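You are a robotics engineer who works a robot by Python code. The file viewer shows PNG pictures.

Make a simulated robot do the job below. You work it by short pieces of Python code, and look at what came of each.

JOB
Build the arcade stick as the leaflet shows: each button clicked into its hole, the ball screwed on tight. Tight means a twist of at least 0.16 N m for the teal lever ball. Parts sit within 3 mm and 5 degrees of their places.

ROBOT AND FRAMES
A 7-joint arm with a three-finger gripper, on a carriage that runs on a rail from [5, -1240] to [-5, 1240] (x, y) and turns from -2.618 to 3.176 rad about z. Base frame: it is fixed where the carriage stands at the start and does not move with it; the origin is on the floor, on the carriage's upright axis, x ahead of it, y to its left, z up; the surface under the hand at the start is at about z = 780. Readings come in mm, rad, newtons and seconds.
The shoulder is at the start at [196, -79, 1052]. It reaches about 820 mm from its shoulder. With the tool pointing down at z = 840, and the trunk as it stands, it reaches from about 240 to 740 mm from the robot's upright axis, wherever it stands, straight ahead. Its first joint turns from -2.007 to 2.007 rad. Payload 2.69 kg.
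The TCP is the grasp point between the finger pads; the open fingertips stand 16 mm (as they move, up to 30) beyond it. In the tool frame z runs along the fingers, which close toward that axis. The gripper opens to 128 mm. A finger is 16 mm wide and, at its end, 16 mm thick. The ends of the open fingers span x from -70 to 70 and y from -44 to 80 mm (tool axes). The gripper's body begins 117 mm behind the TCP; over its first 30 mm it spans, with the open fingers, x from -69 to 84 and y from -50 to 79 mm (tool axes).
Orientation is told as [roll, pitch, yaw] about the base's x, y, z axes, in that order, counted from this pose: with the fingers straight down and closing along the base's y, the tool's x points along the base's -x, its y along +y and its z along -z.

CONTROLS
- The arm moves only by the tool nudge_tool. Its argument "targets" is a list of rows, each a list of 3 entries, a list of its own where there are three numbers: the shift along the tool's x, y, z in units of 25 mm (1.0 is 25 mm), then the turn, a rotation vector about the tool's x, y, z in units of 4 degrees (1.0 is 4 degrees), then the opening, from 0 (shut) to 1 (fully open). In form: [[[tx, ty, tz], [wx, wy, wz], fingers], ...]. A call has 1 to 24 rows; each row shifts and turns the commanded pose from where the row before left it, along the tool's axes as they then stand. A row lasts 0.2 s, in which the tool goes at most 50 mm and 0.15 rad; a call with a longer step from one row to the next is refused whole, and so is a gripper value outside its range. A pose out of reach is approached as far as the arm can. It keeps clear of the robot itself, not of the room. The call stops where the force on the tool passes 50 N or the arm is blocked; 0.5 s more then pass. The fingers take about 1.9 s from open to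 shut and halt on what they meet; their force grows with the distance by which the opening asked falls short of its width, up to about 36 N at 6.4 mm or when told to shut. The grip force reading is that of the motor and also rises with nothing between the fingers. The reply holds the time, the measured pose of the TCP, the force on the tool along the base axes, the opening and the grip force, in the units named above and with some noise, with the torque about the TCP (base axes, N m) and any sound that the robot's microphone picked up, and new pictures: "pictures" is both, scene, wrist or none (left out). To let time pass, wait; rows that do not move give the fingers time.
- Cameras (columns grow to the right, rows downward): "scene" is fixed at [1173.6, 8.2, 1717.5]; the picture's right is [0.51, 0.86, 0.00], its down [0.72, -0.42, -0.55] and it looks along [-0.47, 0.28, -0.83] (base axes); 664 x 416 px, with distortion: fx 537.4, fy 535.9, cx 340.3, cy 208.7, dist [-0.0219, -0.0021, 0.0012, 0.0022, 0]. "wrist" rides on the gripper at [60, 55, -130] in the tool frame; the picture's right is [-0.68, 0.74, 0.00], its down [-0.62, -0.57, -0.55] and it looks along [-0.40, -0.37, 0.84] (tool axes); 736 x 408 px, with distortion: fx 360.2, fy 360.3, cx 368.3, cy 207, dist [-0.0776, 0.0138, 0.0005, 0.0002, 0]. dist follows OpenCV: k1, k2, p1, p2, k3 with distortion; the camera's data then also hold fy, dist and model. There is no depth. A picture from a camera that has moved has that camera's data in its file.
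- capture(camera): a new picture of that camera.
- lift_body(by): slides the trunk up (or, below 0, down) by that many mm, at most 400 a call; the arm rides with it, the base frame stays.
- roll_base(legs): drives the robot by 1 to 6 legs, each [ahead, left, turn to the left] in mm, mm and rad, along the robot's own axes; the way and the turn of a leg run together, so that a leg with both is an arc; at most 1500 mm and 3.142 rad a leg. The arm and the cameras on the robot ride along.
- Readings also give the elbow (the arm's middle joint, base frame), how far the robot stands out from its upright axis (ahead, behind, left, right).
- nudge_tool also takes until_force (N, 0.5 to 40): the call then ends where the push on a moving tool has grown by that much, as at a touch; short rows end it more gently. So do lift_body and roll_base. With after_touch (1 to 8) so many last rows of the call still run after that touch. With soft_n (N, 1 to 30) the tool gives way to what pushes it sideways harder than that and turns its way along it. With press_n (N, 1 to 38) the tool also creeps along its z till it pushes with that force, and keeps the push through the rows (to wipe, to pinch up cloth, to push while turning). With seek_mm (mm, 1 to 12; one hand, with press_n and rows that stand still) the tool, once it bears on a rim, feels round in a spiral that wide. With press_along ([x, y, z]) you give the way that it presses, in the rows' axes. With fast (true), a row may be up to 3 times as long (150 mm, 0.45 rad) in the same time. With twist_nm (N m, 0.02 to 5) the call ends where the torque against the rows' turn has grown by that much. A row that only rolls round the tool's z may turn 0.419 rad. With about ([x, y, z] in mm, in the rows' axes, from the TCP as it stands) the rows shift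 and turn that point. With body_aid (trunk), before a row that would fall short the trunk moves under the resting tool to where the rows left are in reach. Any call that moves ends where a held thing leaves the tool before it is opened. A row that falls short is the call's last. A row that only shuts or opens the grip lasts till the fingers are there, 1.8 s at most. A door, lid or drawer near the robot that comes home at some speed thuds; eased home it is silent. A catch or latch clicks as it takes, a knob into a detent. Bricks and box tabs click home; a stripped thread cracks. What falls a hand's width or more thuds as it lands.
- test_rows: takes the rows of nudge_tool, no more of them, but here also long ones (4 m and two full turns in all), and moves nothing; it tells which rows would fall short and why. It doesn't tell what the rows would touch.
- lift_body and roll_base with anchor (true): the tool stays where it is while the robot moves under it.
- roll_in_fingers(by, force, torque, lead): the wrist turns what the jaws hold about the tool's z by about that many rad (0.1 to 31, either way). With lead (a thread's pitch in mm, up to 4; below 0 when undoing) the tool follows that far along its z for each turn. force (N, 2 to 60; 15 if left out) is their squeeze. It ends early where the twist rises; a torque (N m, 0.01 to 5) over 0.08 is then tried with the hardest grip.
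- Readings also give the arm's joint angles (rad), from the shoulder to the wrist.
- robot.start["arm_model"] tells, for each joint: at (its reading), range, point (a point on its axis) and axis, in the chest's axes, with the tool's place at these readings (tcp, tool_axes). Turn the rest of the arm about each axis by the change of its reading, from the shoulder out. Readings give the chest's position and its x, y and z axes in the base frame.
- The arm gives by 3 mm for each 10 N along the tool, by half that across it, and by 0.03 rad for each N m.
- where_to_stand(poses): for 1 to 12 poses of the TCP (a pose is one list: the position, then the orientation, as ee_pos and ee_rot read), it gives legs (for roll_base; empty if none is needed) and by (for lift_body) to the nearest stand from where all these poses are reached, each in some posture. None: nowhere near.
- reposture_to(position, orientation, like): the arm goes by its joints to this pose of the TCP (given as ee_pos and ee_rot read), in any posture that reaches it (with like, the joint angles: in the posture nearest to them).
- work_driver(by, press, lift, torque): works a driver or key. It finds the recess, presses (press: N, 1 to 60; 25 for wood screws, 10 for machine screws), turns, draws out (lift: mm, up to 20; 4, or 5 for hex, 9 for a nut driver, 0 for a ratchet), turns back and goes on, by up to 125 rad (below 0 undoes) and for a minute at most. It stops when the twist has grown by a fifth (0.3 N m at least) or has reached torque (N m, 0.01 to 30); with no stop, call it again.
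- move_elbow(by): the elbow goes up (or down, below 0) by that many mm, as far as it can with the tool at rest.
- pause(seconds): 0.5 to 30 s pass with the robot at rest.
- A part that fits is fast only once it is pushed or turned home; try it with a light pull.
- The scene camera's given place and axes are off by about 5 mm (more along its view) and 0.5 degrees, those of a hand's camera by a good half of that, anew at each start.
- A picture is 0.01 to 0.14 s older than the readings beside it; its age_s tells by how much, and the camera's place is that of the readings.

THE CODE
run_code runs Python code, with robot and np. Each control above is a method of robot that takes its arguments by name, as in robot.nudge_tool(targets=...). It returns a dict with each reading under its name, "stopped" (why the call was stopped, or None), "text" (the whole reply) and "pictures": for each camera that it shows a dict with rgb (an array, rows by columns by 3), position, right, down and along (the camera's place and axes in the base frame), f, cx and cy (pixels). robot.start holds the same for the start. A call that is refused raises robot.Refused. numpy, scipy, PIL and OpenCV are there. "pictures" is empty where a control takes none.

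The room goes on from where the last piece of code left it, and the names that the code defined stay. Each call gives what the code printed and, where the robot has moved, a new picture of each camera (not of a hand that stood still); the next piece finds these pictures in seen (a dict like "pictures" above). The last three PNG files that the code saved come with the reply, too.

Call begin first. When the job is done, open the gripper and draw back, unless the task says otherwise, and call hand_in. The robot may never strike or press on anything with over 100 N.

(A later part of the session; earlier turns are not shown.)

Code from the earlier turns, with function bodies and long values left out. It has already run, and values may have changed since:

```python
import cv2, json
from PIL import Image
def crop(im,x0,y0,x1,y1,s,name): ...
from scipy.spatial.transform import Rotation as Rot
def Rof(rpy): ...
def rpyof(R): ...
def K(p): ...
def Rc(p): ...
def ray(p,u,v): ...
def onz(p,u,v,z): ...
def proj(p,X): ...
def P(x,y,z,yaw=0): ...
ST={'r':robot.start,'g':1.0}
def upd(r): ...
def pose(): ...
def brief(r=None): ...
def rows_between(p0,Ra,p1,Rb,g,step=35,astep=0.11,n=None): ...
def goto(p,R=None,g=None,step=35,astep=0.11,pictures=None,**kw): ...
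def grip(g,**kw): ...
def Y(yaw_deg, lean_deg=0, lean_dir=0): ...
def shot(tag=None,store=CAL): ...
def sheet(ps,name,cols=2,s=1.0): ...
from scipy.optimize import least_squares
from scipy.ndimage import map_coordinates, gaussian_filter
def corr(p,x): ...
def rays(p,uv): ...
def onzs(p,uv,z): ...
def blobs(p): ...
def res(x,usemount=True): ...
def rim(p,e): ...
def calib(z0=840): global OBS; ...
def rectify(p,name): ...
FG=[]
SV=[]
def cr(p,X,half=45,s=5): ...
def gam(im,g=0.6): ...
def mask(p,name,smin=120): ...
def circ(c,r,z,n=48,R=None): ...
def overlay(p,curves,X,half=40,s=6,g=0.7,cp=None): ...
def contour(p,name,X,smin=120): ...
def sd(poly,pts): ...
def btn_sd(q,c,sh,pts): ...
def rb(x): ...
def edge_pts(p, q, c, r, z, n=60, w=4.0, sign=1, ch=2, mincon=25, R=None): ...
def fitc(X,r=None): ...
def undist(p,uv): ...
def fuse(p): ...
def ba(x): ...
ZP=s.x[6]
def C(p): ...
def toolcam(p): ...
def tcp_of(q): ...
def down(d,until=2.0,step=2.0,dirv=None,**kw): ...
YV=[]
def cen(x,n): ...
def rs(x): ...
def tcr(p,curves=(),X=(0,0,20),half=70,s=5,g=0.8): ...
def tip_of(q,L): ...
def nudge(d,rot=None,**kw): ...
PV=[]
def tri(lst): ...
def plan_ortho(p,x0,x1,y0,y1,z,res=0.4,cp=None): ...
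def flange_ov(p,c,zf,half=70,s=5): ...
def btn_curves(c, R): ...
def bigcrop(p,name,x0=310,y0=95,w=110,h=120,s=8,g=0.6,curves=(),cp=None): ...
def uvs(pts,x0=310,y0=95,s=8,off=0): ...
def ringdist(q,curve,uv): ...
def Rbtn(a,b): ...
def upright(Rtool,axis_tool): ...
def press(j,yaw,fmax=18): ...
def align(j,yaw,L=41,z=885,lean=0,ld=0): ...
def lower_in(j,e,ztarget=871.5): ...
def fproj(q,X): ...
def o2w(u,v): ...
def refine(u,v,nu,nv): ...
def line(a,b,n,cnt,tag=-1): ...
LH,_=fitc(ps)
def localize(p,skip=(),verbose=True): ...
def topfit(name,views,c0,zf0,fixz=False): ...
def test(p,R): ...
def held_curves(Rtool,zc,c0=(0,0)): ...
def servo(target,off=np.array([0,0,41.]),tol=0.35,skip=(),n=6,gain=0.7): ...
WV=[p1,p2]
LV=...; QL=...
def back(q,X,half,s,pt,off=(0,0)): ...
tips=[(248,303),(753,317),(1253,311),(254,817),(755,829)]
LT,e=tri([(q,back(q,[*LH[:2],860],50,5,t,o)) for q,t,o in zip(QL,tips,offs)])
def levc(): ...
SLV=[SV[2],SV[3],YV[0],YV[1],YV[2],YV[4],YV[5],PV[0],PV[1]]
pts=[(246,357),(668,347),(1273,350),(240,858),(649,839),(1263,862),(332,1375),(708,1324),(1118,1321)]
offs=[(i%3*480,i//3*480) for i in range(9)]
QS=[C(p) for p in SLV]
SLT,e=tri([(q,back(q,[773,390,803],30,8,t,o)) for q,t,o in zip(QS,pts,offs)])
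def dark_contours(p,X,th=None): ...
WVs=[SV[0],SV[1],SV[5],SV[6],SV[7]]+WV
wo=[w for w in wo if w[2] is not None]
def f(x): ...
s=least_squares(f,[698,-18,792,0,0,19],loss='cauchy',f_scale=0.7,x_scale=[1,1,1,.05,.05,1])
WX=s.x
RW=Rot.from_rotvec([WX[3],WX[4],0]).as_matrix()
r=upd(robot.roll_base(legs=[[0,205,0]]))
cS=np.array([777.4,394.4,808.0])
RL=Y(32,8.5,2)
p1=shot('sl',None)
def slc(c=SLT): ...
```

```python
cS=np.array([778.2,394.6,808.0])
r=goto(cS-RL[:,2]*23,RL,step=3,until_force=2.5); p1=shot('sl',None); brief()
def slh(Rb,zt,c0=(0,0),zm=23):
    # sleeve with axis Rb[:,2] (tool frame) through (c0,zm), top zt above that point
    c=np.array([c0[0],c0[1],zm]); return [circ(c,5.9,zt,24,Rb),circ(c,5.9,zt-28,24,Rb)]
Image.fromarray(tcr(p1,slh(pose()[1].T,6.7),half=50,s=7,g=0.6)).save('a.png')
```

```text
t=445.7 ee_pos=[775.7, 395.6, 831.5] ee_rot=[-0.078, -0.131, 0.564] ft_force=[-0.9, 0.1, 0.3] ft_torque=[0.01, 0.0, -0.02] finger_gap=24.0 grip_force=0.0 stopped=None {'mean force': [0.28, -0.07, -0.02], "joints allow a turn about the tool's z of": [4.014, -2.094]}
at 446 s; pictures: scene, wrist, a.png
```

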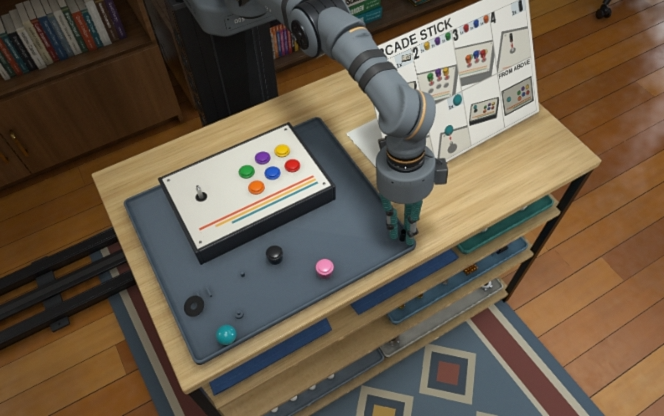

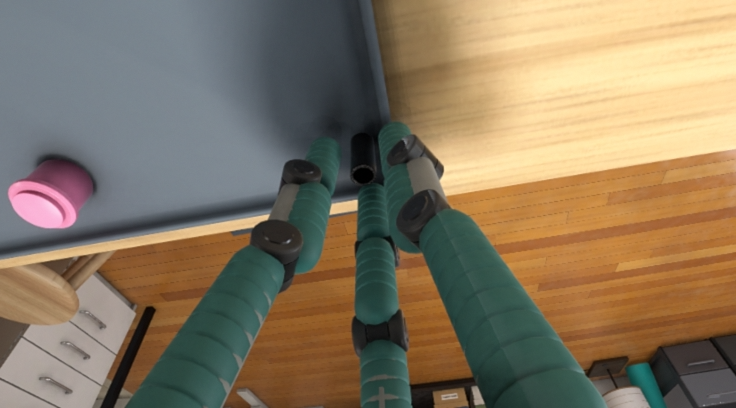

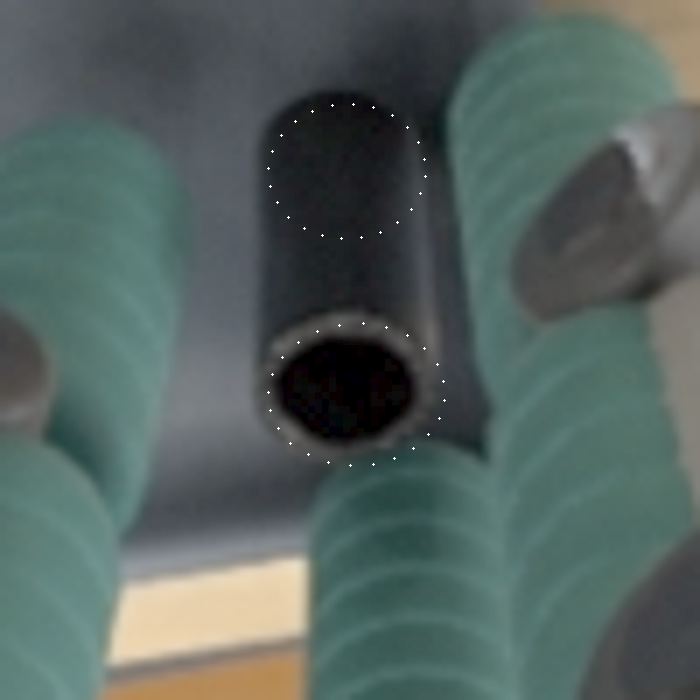

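```python
grip(0.055); p1=shot('sl',None); brief(); Rg=pose()[1]
r=down(12,5,2,dirv=[-0.25,-0.2,1]); brief()
goto([735,350,900],Rg,step=15); p2=shot('sl',None); brief()
sheet([tcr(p1,slh(Rg.T,6.7),half=50,s=7,g=0.6),tcr(p2,slh(np.diag([1,-1,-1.]),6.7),half=50,s=7,g=0.6)],'a.png')
```

```text
t=447.0 ee_pos=[775.7, 395.5, 831.5] ee_rot=[-0.078, -0.131, 0.564] ft_force=[-0.2, 0.1, 0.3] ft_torque=[0.0, 0.03, 0.0] finger_gap=11.8 grip_force=22.1 stopped=None {'mean force': [-0.4, 0.38, 0.25], "joints allow a turn about the tool's z of": [4.014, -2.094]}
t=448.6 ee_pos=[771.8, 392.3, 843.4] ee_rot=[-0.078, -0.131, 0.564] ft_force=[-0.3, 0.4, 0.4] ft_torque=[-0.02, -0.04, -0.02] finger_gap=11.8 grip_force=22.4 stopped=None {"joints allow a turn about the tool's z of": [4.014, -2.094]}
t=450.7 ee_pos=[733.6, 349.4, 902.2] ee_rot=[-0.078, -0.131, 0.564] ft_force=[-1.1, -0.1, 0.0] ft_torque=[-0.01, 0.0, -0.01] finger_gap=11.8 grip_force=22.2 stopped=None {'mean force': [-0.09, -0.1, 0.1], "joints allow a turn about the tool's z of": [4.014, -2.094]}
at 451 s; pictures: scene, wrist, a.png
```

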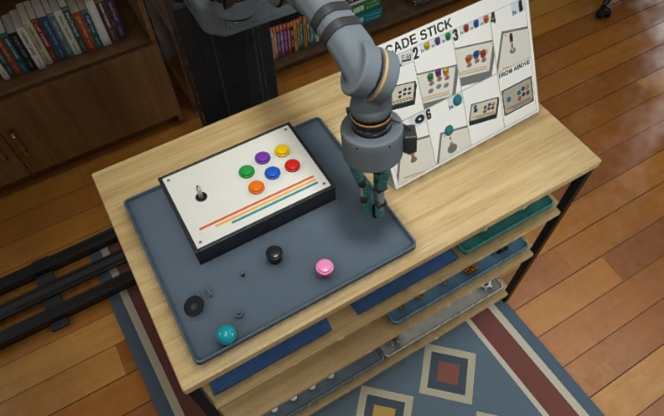

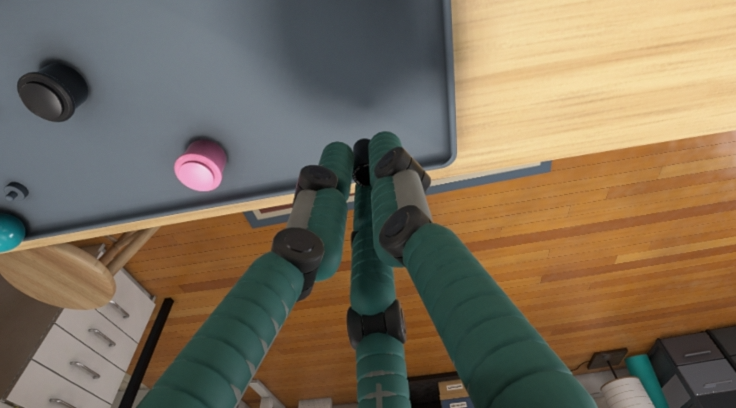

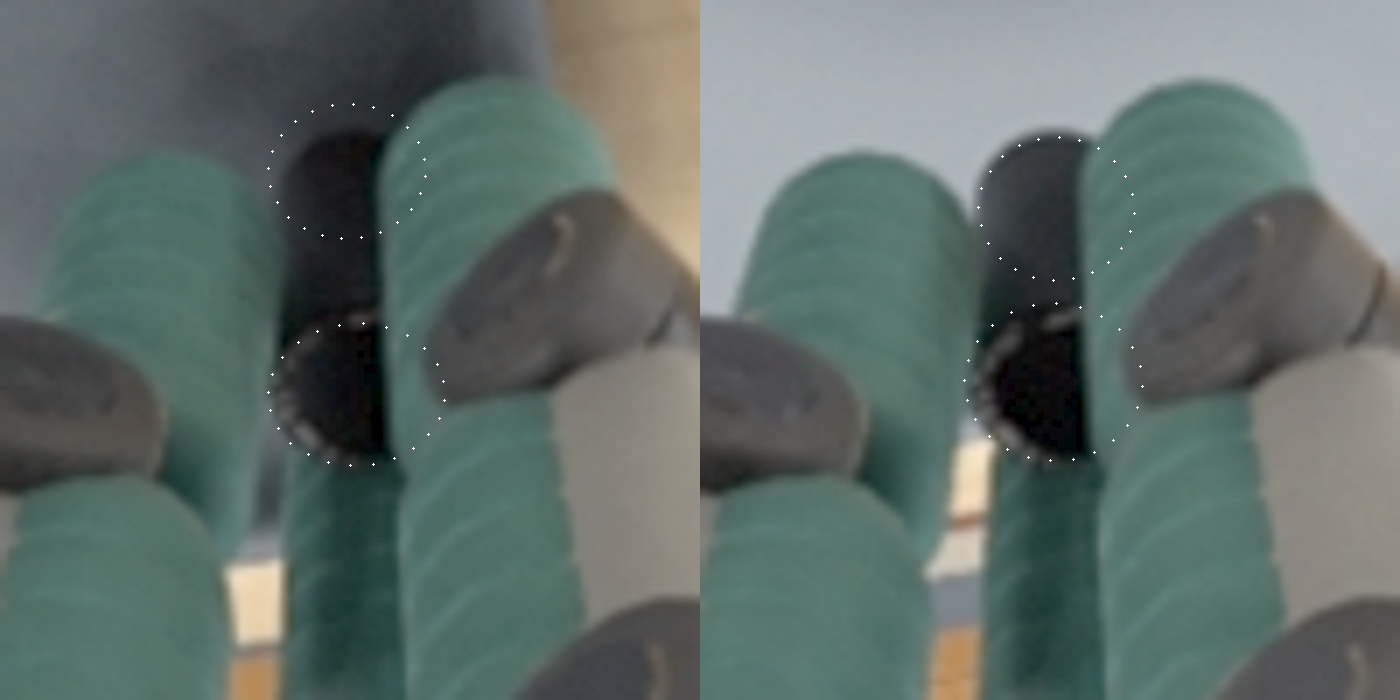

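```python
goto([660,320,945],Y(42))
r=upd(robot.roll_base(legs=[[0,-240,0]])); print(r['robot x, y, heading'],r['ee_pos'])
goto([*LT[:2],945],Y(42)); r=goto([*LT[:2],923.5],Y(42),step=4,until_force=3)
offS=np.array([0,0,44.5])
p,q,b=servo(LT,offS,tol=0.5,n=5)
bigcrop(p,'a.png',x0=315,y0=85,w=100,h=110,curves=levc()+[circ(b,5.9,0,24)],cp=q)
```

```text
[4.5, 124.5, -0.001] [663.0, 83.1, 944.3]
  at [517.39  82.47 878.13] err [-0.44 -0.65] [ 0.0009  0.0035 -1.    ]
  at [517.5   82.48 878.2 ] err [-0.32 -0.64] [ 0.0011  0.0035 -1.    ]
  at [517.09  83.86 878.22] err [-0.74  0.74] [ 0.0015  0.0034 -1.    ]
  at [518.    83.38 878.26] err [0.17 0.27] [ 0.0008  0.0034 -1.    ]
at 459 s; pictures: scene, wrist, a.png
```

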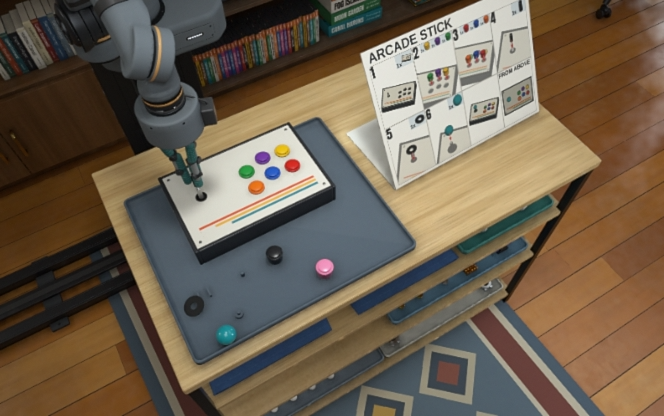

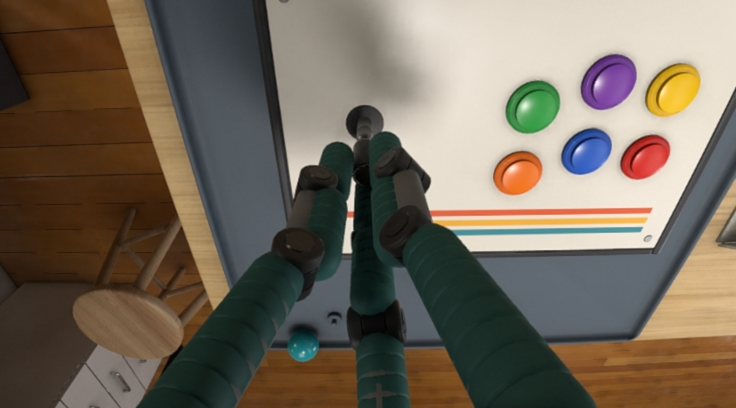

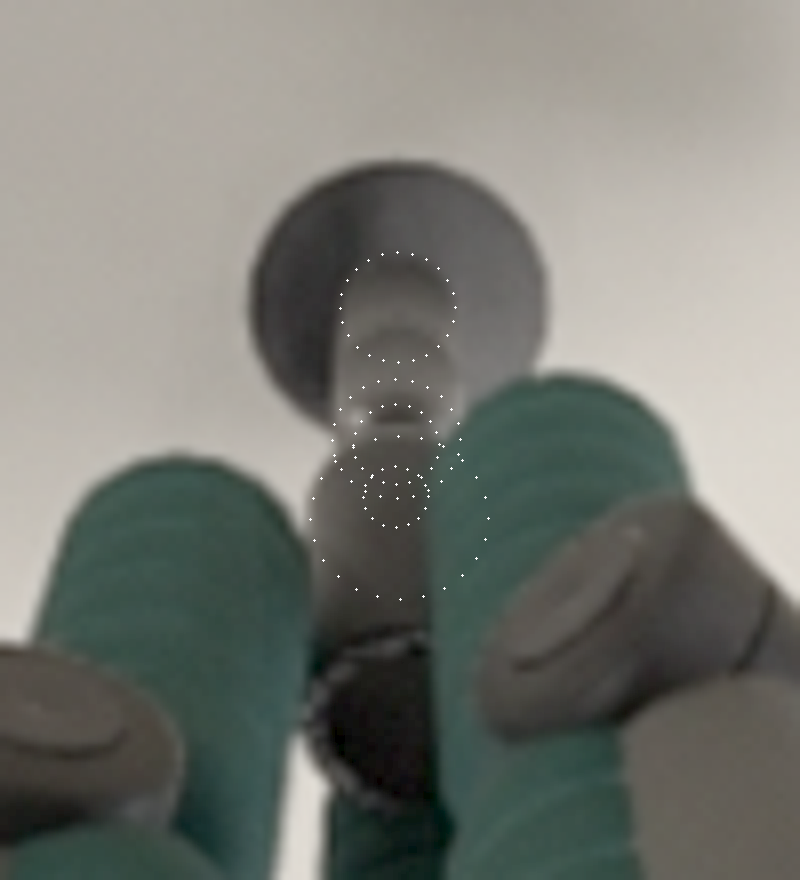

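```python
r=down(20,3.5,1.0); brief()
p=shot('s',None); q,_=localize(p); t,Rr=tip_of(q,44.5); print(t-[*LT[:2],ZP]); brief()
bigcrop(p,'a.png',x0=315,y0=85,w=100,h=110,cp=q)
```

```text
t=463.7 ee_pos=[518.7, 83.9, 903.3] ee_rot=[0.001, -0.002, 0.737] ft_force=[0.1, 0.0, -0.4] ft_torque=[-0.01, 0.0, -0.05] finger_gap=11.8 grip_force=22.3 stopped=None {"joints allow a turn about the tool's z of": [4.014, -2.094]}
edges 273 mad px 0.11 corr [-0.5283  0.4463 -0.1931 -0.     -0.0002  0.0006]
[ 0.37893808  0.1780686  19.92799603]
t=463.9 ee_pos=[518.7, 83.9, 903.3] ee_rot=[0.001, -0.002, 0.737] ft_force=[0.0, -0.8, -1.4] ft_torque=[0.02, -0.02, 0.0] finger_gap=11.8 grip_force=21.9 stopped=None {'mean force': [0.44, -0.55, 0.21], "joints allow a turn about the tool's z of": [4.014, -2.094]}
at 464 s; pictures: scene, wrist, a.png
```

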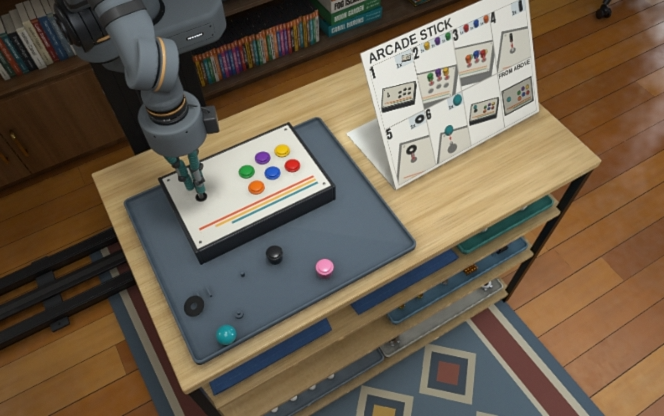

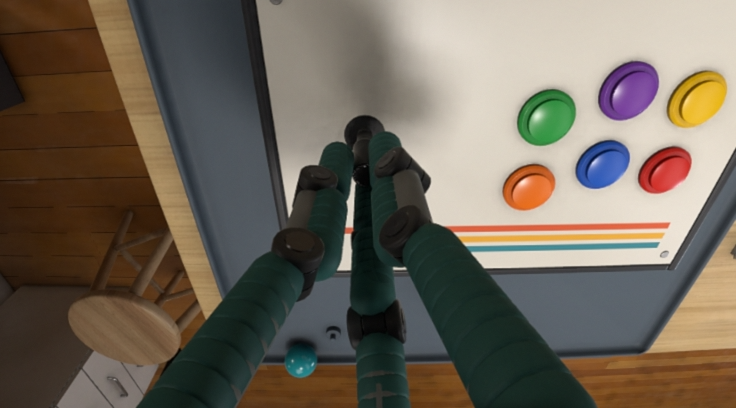

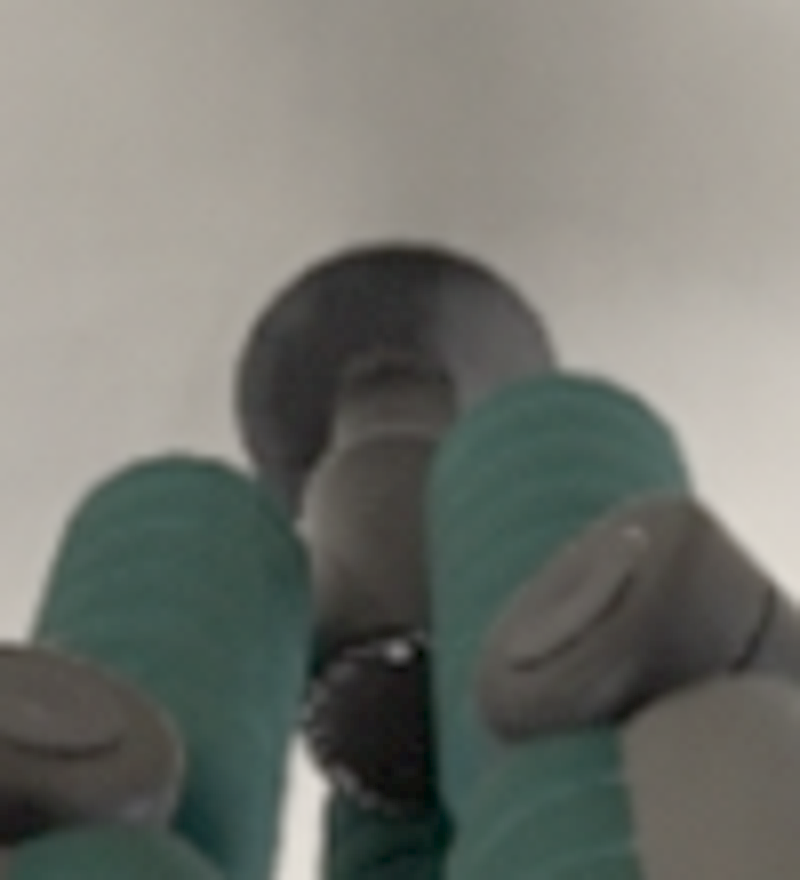

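```python
r=down(23,4.0,1.0); brief()
p=shot('s',None); q,_=localize(p); t,Rr=tip_of(q,44.5); print(t-[*LT[:2],ZP]); brief()
bigcrop(p,'a.png',x0=315,y0=95,w=100,h=110,cp=q)
```

```text
t=468.8 ee_pos=[517.4, 83.6, 882.8] ee_rot=[0.001, -0.002, 0.737] ft_force=[0.3, 0.5, 1.2] ft_torque=[0.01, 0.0, -0.01] finger_gap=11.8 grip_force=22.2 stopped=stopped in row 22: the force on the tool changed by as much as was asked; the commanded pose now lies on the row's line, as far along as the tool got {"joints allow a turn about the tool's z of": [4.014, -2.094], 'stopped in row 22': "the force on the tool changed by as much as was asked; the commanded pose now lies on the row's line, as far along as the tool got"}
edges 248 mad px 0.1 corr [ 0.3043 -0.0797 -0.0772 -0.0003 -0.0008 -0.0004]
[ 0.32571585 -0.1403035  -0.15358153]
t=469.0 ee_pos=[517.4, 83.6, 882.8] ee_rot=[0.001, -0.002, 0.737] ft_force=[0.3, 0.7, 0.1] ft_torque=[-0.04, 0.01, 0.02] finger_gap=11.8 grip_force=22.4 stopped=None {'mean force': [-0.49, 0.55, 0.05], "joints allow a turn about the tool's z of": [4.014, -2.094]}
at 469 s; pictures: scene, wrist, a.png
```

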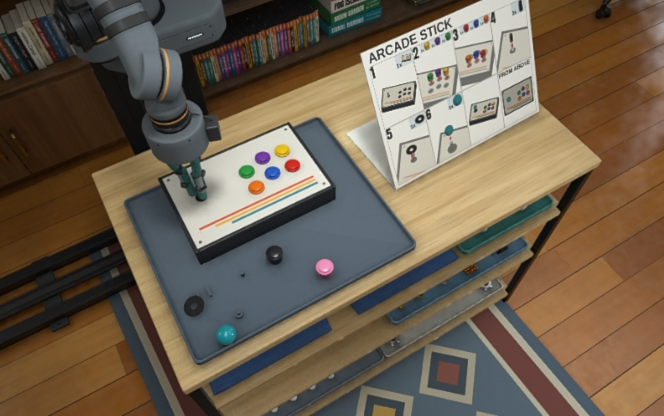

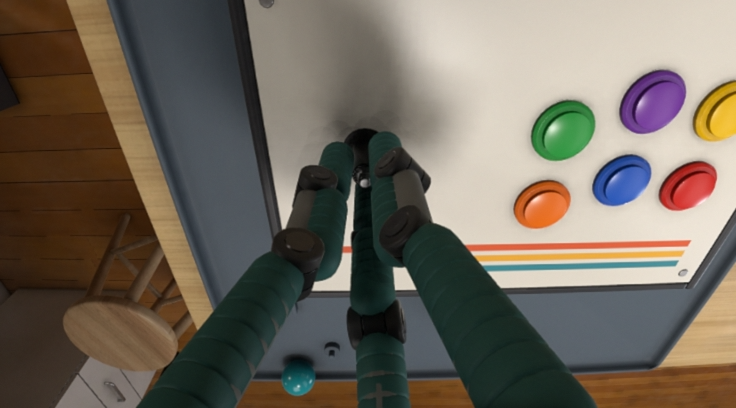

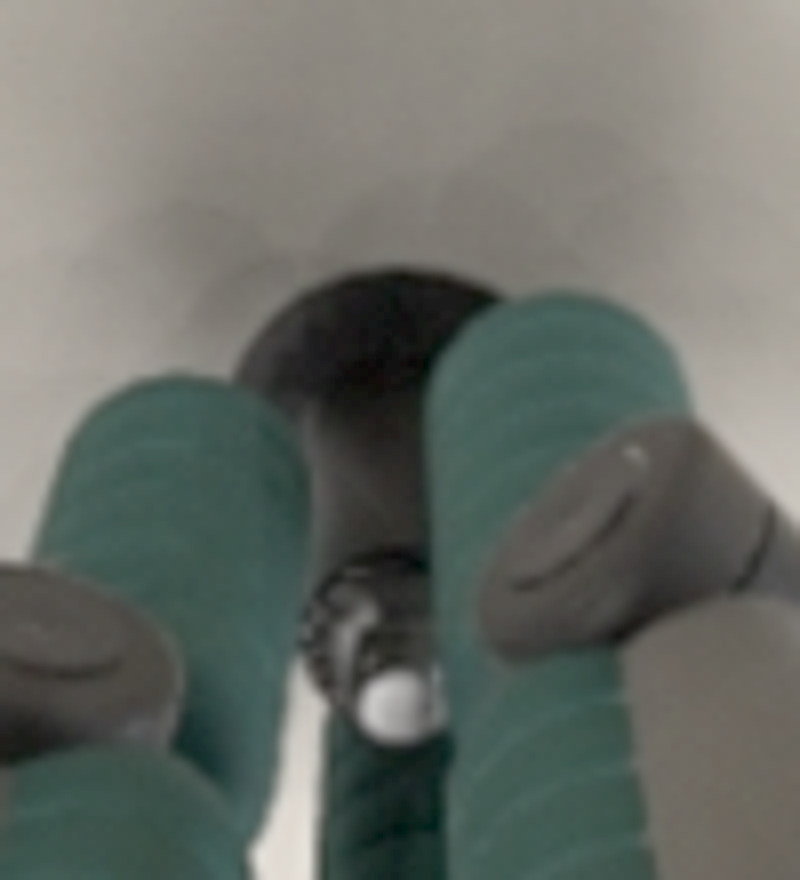

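```python
grip(0.2); r=down(40,4,4,dirv=[0,0,1]); goto([540,70,935],Y(42),g=0.45); p=shot('s',None); q,_=localize(p)
im1=overlay(p,[circ(LT[:2],5.9,ZP,24),circ(LT[:2],5.9,ZP+28,24)],[*LT[:2],855],50,7,0.8,cp=q)
def fingers(gap,zs,r=8):
    out=[]
    for a in (90,210,330):
        c=(gap/2+8)*np.array([np.cos(np.radians(a)),np.sin(np.radians(a))])
        for z,rr in zs: out.append(circ(c,rr,z,30))
    return out
pf=FG[2]
a=bigcrop(pf,None,280,100,160,130,5,0.7,fingers(33.5,[(30,8)]),toolcam(pf))
b=bigcrop(pf,None,280,100,160,130,5,0.7,fingers(33.5,[(22,8),(25,7.42),(27,6.24),(29,3.87)]),toolcam(pf))
sheet([a,b],'a.png'); Image.fromarray(im1).save('b.png')
```

```text
edges 301 mad px 0.11 corr [-0.1029  1.0266 -0.2676  0.0007 -0.0016 -0.0003]
at 473 s; pictures: scene, wrist, a.png, b.png
```

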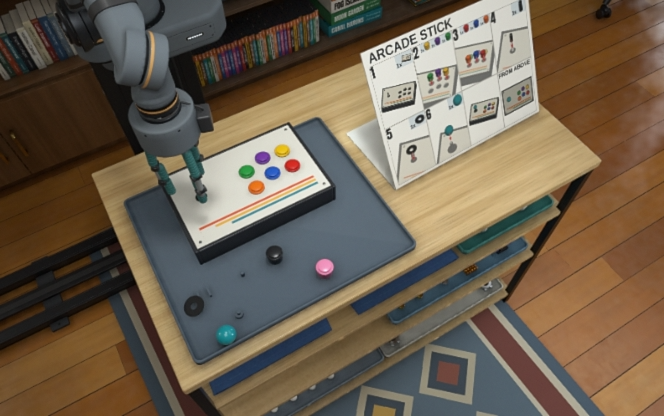

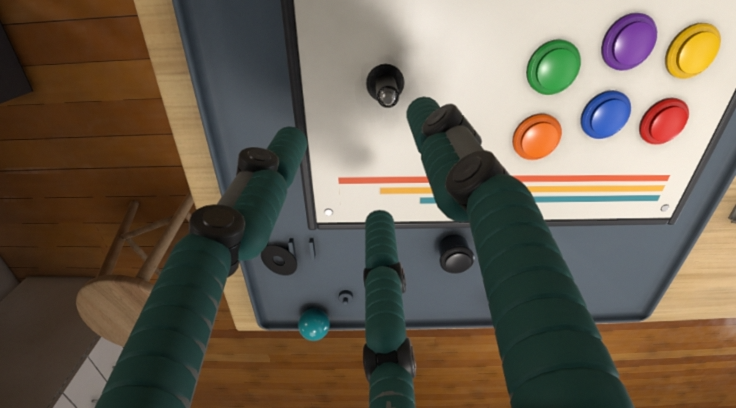

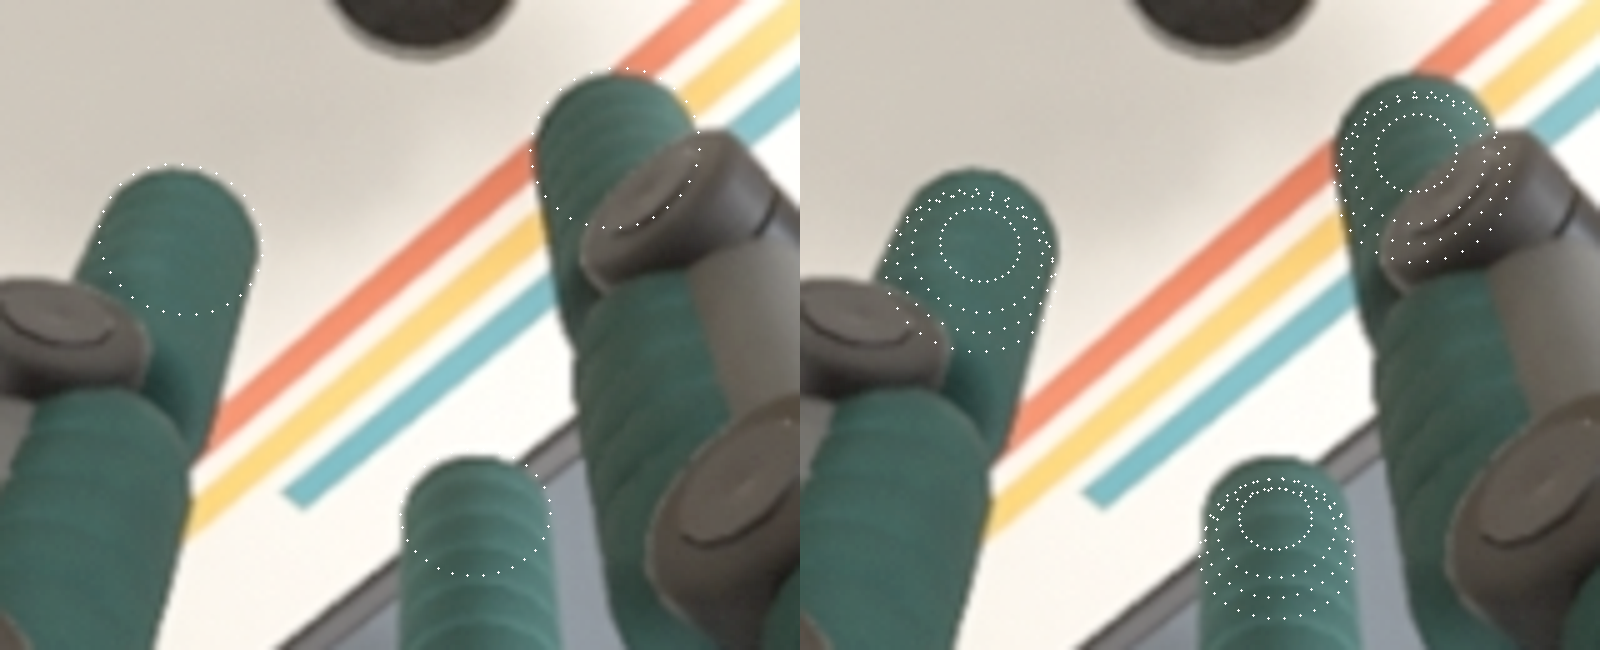

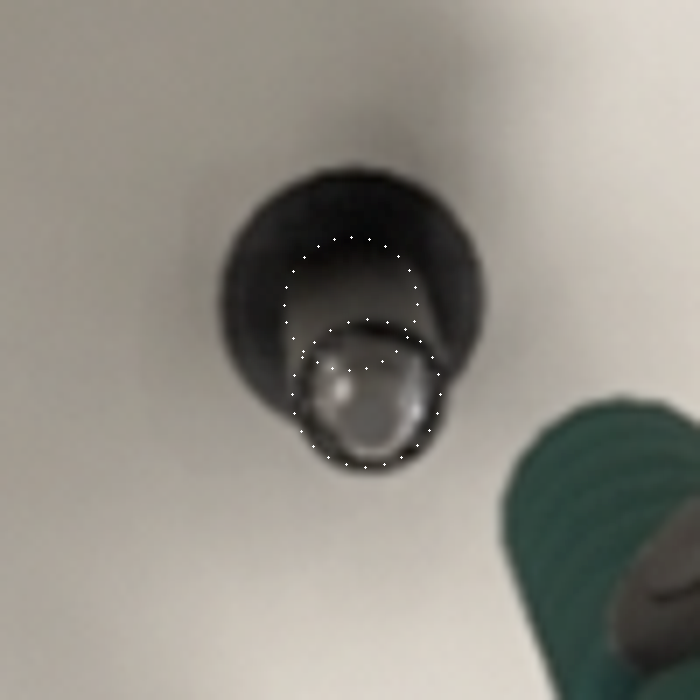

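```python
goto([650,60,935],Y(42),g=0.7)
r=upd(robot.roll_base(legs=[[0,-110,0]])); print(r['robot x, y, heading'],r['ee_pos'])
WV2=[]
for pos,yaw in [([700,-15,850],42),([700,-25,845],95),([700,-35,845],140),([705,-10,850],-10),([705,-5,850],-50),([710,-15,850],-110)]:
    if not WV2: goto([700,-15,920],Y(42))
    r=goto(pos,Y(yaw),g=0.62); shot('w',WV2)
    if r['stopped']: break
brief()
sheet([overlay(p,[circ(WX[:3],WX[5],0,60,RW)],[700,-8,792],70,4,0.6) for p in WV2],'a.png',cols=3)
```

```text
[-1.2, 18.4, -0.003] [652.1, -45.4, 934.4]
t=493.5 ee_pos=[710.4, -14.1, 850.4] ee_rot=[0.003, 0.003, -1.925] ft_force=[-0.8, 0.2, -0.3] ft_torque=[0.01, 0.0, 0.04] finger_gap=78.8 grip_force=0.0 stopped=None {'mean force': [0.38, -0.06, 0.01], "joints allow a turn about the tool's z of": [1.571, -4.538]}
at 494 s; pictures: scene, wrist, a.png
```

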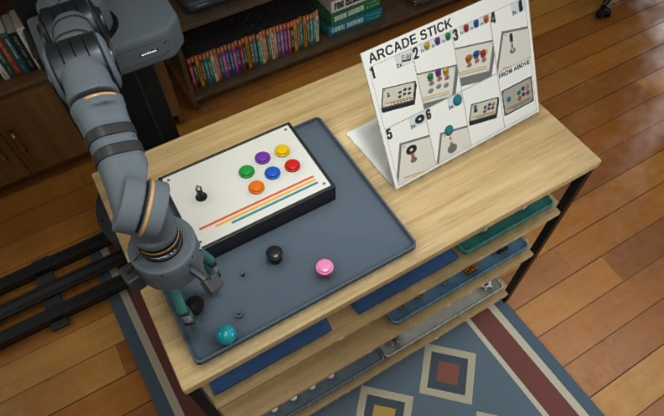

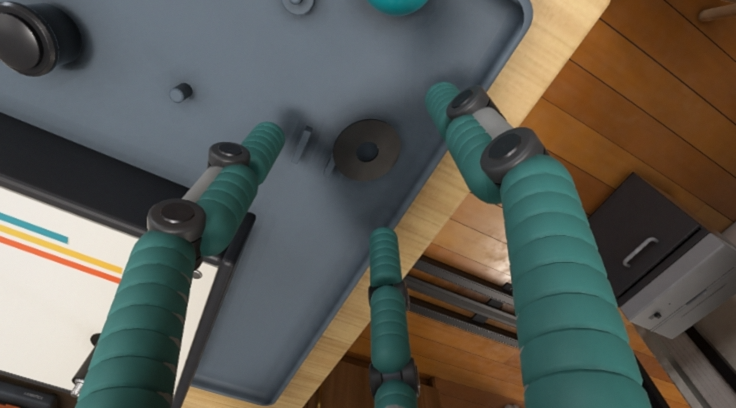

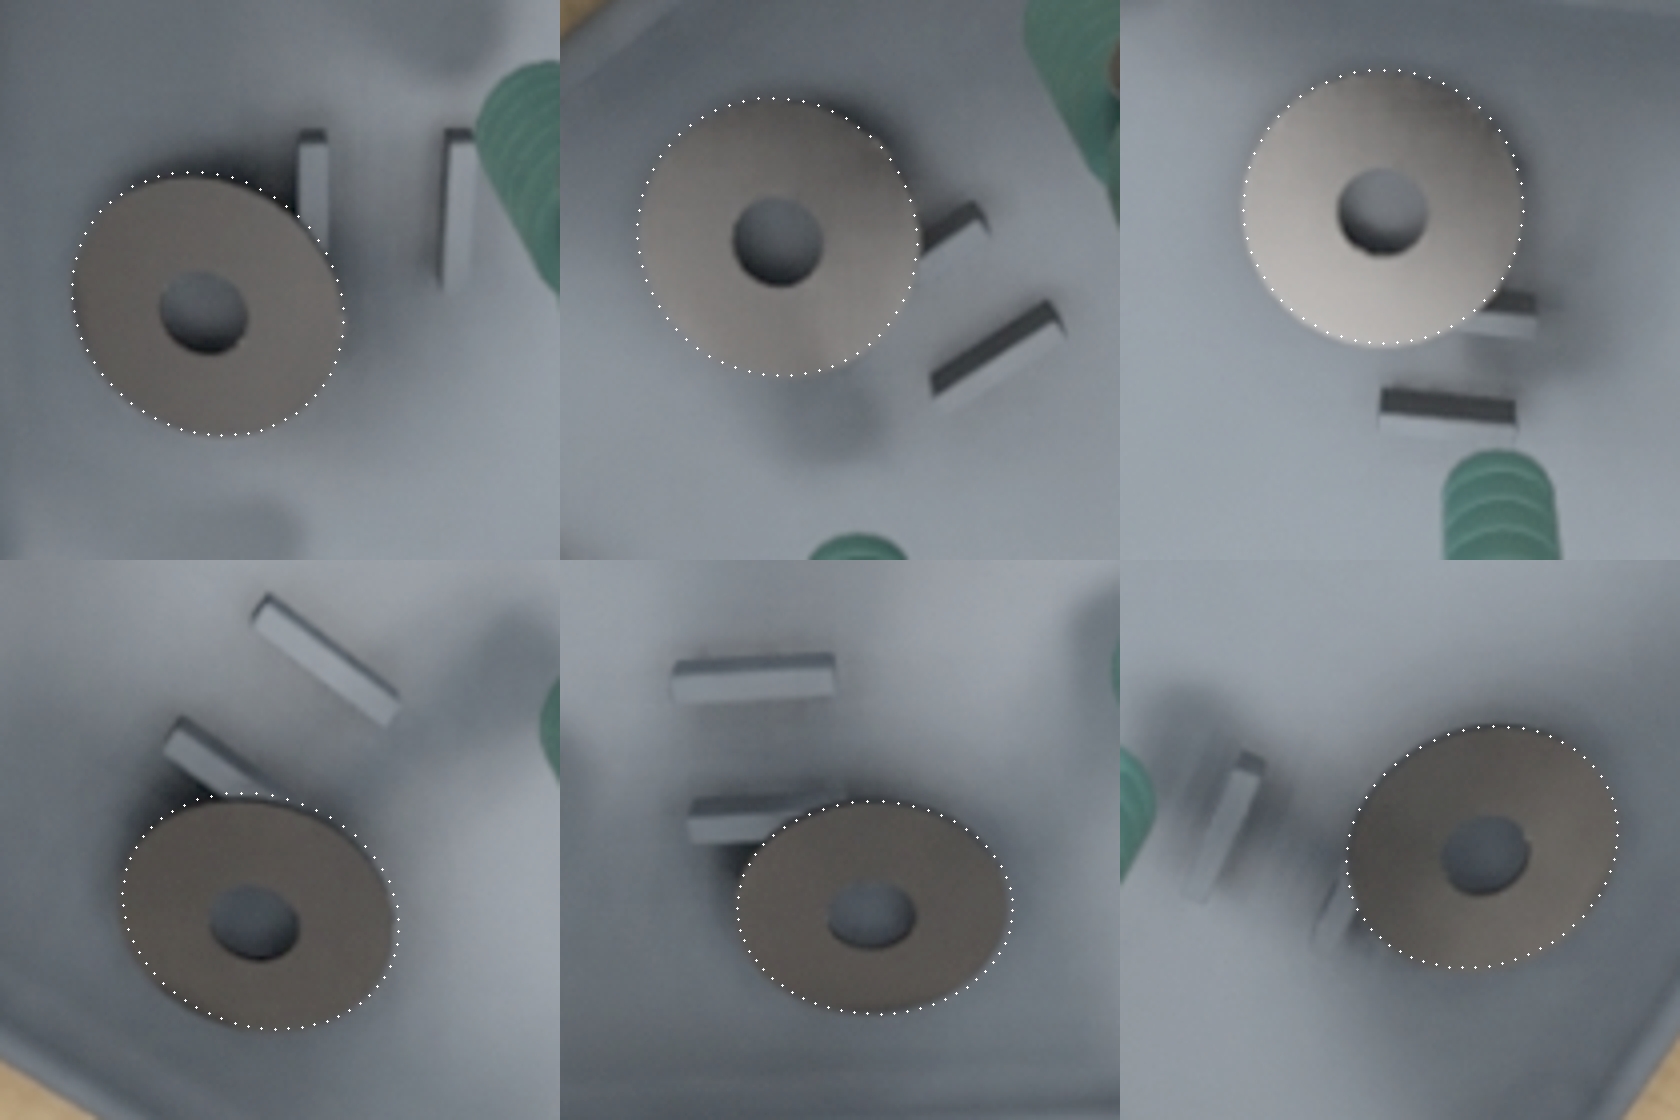

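```python
QW=[C(p) for p in WV2]; offs=[(i%3*560,i//3*560) for i in range(6)]
def T(*a): return tri([(QW[i],back(QW[i],[700,-8,792],70,4,pt,offs[i])) for i,pt in a])
print('rib1 near end top, y- side',T((0,(300,143)),(1,(979,218)),(2,(1536,315)),(3,(164,751)),(4,(691,843))))
print('rib1 near end top, y+ side',T((0,(327,143)),(1,(990,238)),(2,(1536,335)),(3,(180,730)),(4,(688,817))))
print('rib2 near end top, y- side',T((0,(448,143)),(1,(1054,318)),(2,(1517,425)),(3,(251,626)),(4,(673,703))))
print('rib2 far end top, y- side',T((0,(445,290)),(1,(933,396)),(2,(1380,414)),(3,(388,727)),(4,(835,693))))
print('rib2 base corner',T((1,(1049,298)),(2,(1515,401)),(0,(445,129))))
obs=[]
for p,q in zip(WV2,QW):
    uv=edge_pts(p,q,WX[:2],20,WX[2],n=90,w=4,ch=[-1,0,1],mincon=6,R=RW); obs.append(uv); 
def f(x):
    R=Rot.from_rotvec([x[3],x[4],0]).as_matrix()
    return np.concatenate([ringdist(q,circ(x[:3],x[5],0,120,R),uv) for q,uv in zip(QW,obs)])
s=least_squares(f,WX,loss='cauchy',f_scale=0.7,x_scale=[1,1,1,.05,.05,1]); print([len(o) for o in obs],s.x.round(3),np.degrees(s.x[3:5]),np.median(abs(s.fun)))
WX=s.x; RW=Rot.from_rotvec([WX[3],WX[4],0]).as_matrix()
sheet([gam(plan_ortho(WV2[i],655,755,-70,40,794.5,0.2),.7) for i in (0,2,5)],'a.png',cols=3)
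```

```text
rib1 near end top, y- side (array([679.11593052,  -6.04790143, 794.18702634]), [0.03, 0.61, 0.69, 0.51, 0.35])
rib1 near end top, y+ side (array([679.11988874,  -2.46135793, 794.08220285]), [0.08, 0.22, 0.22, 0.55, 0.55])
rib2 near end top, y- side (array([678.97193607,  13.83776821, 794.10633724]), [0.37, 0.39, 0.48, 0.36, 0.49])
rib2 far end top, y- side (array([700.44566018,  14.36355663, 794.02285863]), [0.28, 0.43, 0.39, 0.63, 0.26])
rib2 base corner (array([679.09609496,  14.14970065, 787.27747801]), [0.63, 0.31, 0.34])
[89, 89, 90, 90, 90, 90] [703.862 -19.249 792.383   0.24    0.01   20.065] [13.7653477   0.56456068] 0.4682411573458637
at 494 s; pictures: a.png
```

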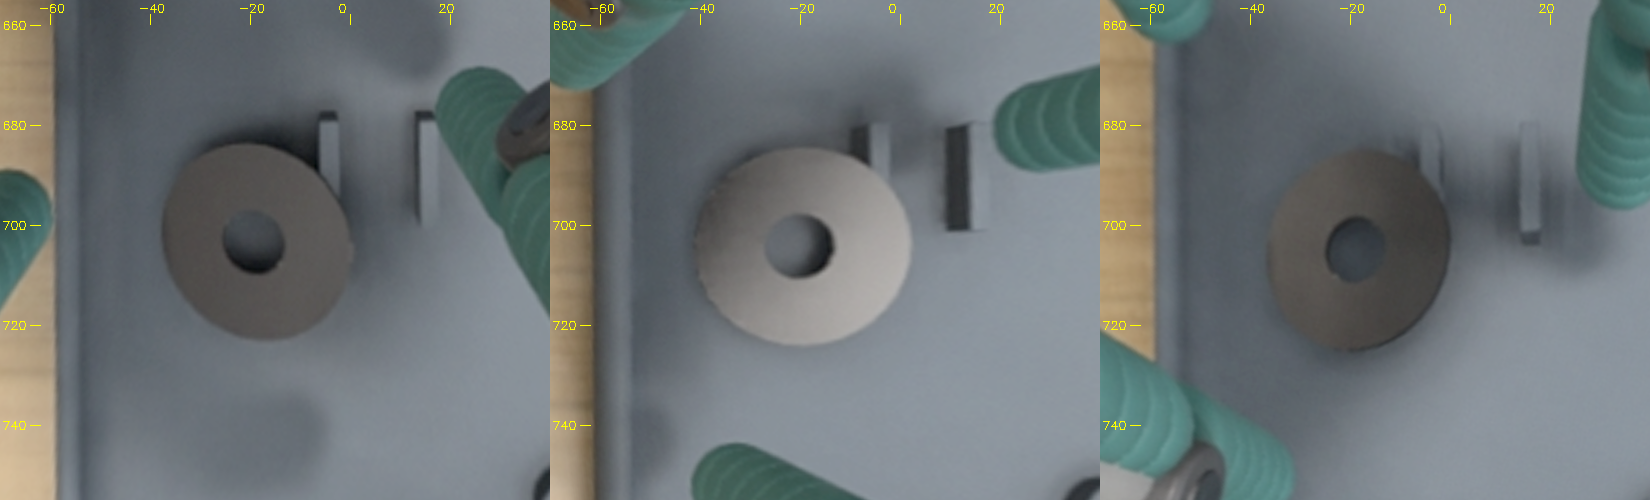

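```python
goto([704,-19,865],Y(0),g=0.375); goto([704,-19.2,850],Y(108))
goto([*WX[:2],832],Y(108),step=4,until_force=3); p=shot('w',None)
def washer_in_tool(p,x0=None,cam=None):
    q=cam or toolcam(p)
    t,Rr=tcp_of(C(p))
    if x0 is None:
        c=Rr.T@(WX[:3]-t); n=Rr.T@RW[:,2]
    else: c,n=x0
    return c,n
def Rn(n):
    n=np.array(n)/np.linalg.norm(n); a=np.cross([0,1,0],n); a/=np.linalg.norm(a); return np.c_[a,np.cross(n,a),n]
c,n=washer_in_tool(p); print(c,n); brief()
Image.fromarray(tcr(p,[circ(c,20,0,60,Rn(n)),circ(c,6.5,0,24,Rn(n))],X=(0,0,30),g=0.6)).save('a.png')
```

```text
[ 0.3837085  -1.07881825 39.61934295] [ 0.2267357   0.06358782 -0.97187834]
t=503.2 ee_pos=[702.8, -19.2, 832.1] ee_rot=[-0.001, -0.003, 1.882] ft_force=[-0.3, 1.0, -0.3] ft_torque=[-0.01, 0.01, -0.03] finger_gap=48.1 grip_force=0.0 stopped=None {'mean force': [-0.25, 0.18, -0.27], "joints allow a turn about the tool's z of": [5.585, -0.698]}
at 503 s; pictures: scene, wrist, a.png
```

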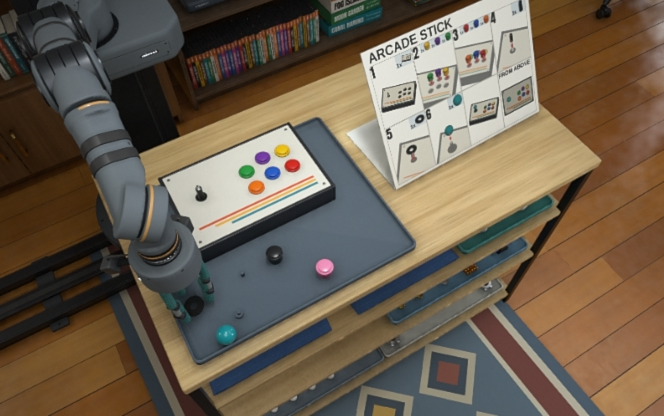

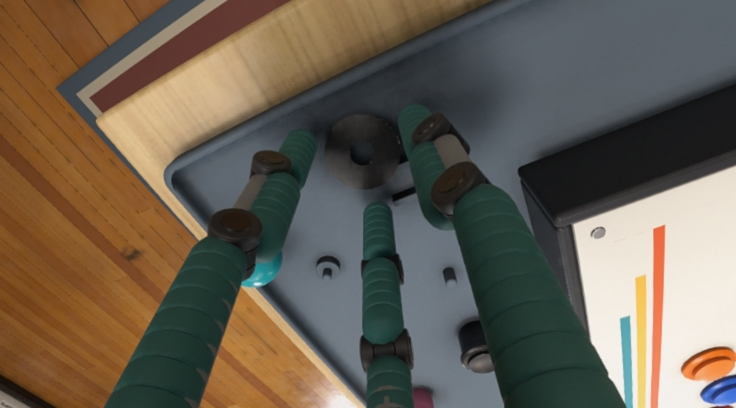

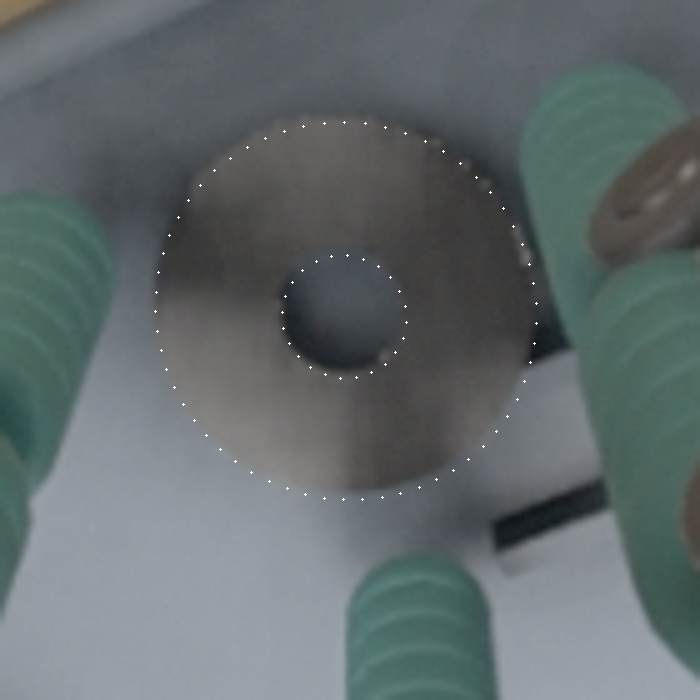

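```python
nudge(pose()[1]@np.array([0.7,-0.7,0]))
r=down(10,2.0,1.0); brief()
if not r['stopped']: r=down(9,2.0,0.5); brief()
p=shot('w',None); c,n=washer_in_tool(p); print(c,n); brief()
Image.fromarray(tcr(p,[circ(c,20,0,60,Rn(n)),circ(c,6.5,0,24,Rn(n))]+fingers(48,[(29.5,8)]),X=(0,0,27),g=0.6)).save('a.png')
```

```text
t=505.8 ee_pos=[704.4, -18.8, 822.3] ee_rot=[0.001, 0.004, 1.88] ft_force=[-0.3, 0.1, -0.2] ft_torque=[-0.01, 0.0, -0.01] finger_gap=48.1 grip_force=0.0 stopped=None {"joints allow a turn about the tool's z of": [5.585, -0.698]}
t=508.5 ee_pos=[704.3, -18.4, 817.9] ee_rot=[0.0, 0.004, 1.88] ft_force=[-0.9, 0.8, 1.1] ft_torque=[0.0, 0.0, -0.01] finger_gap=48.1 grip_force=0.0 stopped=stopped in row 11: the force on the tool changed by as much as was asked; the commanded pose now lies on the row's line, as far along as the tool got {"joints allow a turn about the tool's z of": [5.585, -0.698], 'stopped in row 11': "the force on the tool changed by as much as was asked; the commanded pose now lies on the row's line, as far along as the tool got"}
[ 0.63278014  0.53710159 25.40960996] [ 0.23331523  0.06398831 -0.97029351]
t=508.7 ee_pos=[704.4, -18.3, 817.9] ee_rot=[0.0, 0.004, 1.88] ft_force=[0.1, -0.7, 0.0] ft_torque=[0.01, -0.01, -0.01] finger_gap=48.1 grip_force=0.0 stopped=None {'mean force': [-0.08, 0.47, 0.4], "joints allow a turn about the tool's z of": [5.585, -0.698]}
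at 509 s; pictures: scene, wrist, a.png
```

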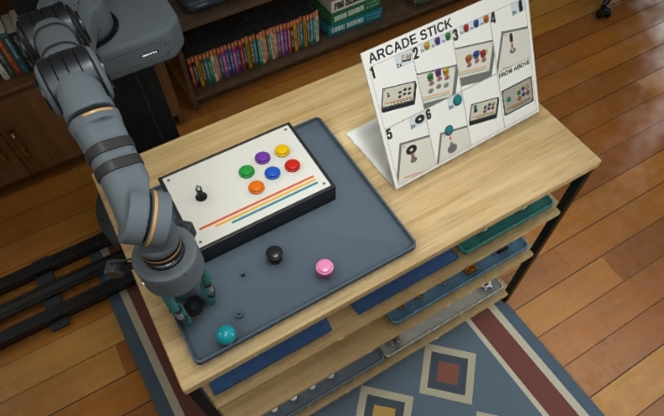

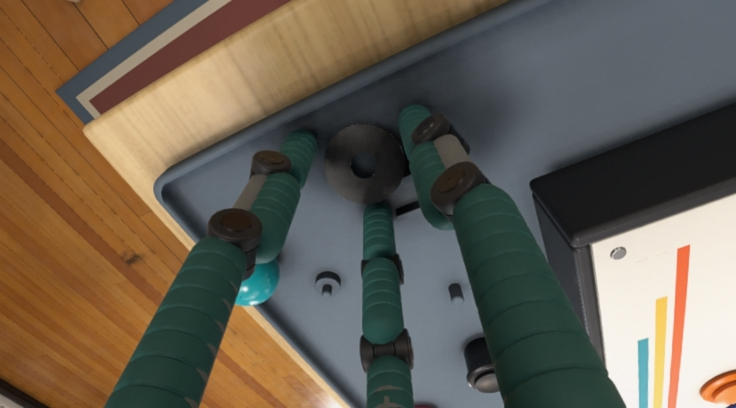

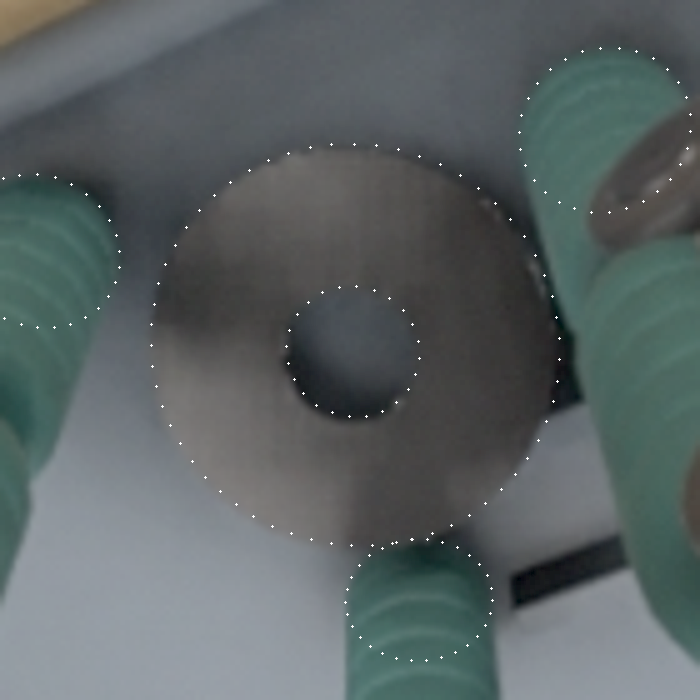

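```python
r=nudge([0,0,-0.8]); brief()
grip(0.325); brief()
grip(0.275); p1=shot('w',None); brief()
Image.fromarray(tcr(p1,[circ([0,0,25.2],20,0,60,Rn(n)),circ([0,0,25.2],6.5,0,24,Rn(n))],X=(0,0,27),g=0.6)).save('a.png')
```

```text
t=509.1 ee_pos=[702.3, -19.6, 817.6] ee_rot=[0.0, 0.004, 1.881] ft_force=[-1.1, -0.7, 2.5] ft_torque=[0.09, 0.02, 0.06] finger_gap=47.6 grip_force=0.0 stopped=None {"joints allow a turn about the tool's z of": [5.585, -0.698]}
t=509.8 ee_pos=[702.1, -19.3, 817.5] ee_rot=[0.0, 0.002, 1.881] ft_force=[-1.1, -0.1, 2.6] ft_torque=[0.04, 0.01, -0.03] finger_gap=41.9 grip_force=0.1 stopped=None {'mean force': [-0.39, -0.14, 2.44], "joints allow a turn about the tool's z of": [5.585, -0.698]}
t=511.1 ee_pos=[702.4, -19.4, 817.4] ee_rot=[0.0, 0.002, 1.881] ft_force=[0.5, -0.1, 3.1] ft_torque=[-0.03, 0.03, -0.01] finger_gap=37.3 grip_force=7.8 stopped=None {'mean force': [0.14, -0.17, 2.05], "joints allow a turn about the tool's z of": [5.585, -0.698]}
at 511 s; pictures: scene, wrist, a.png
```

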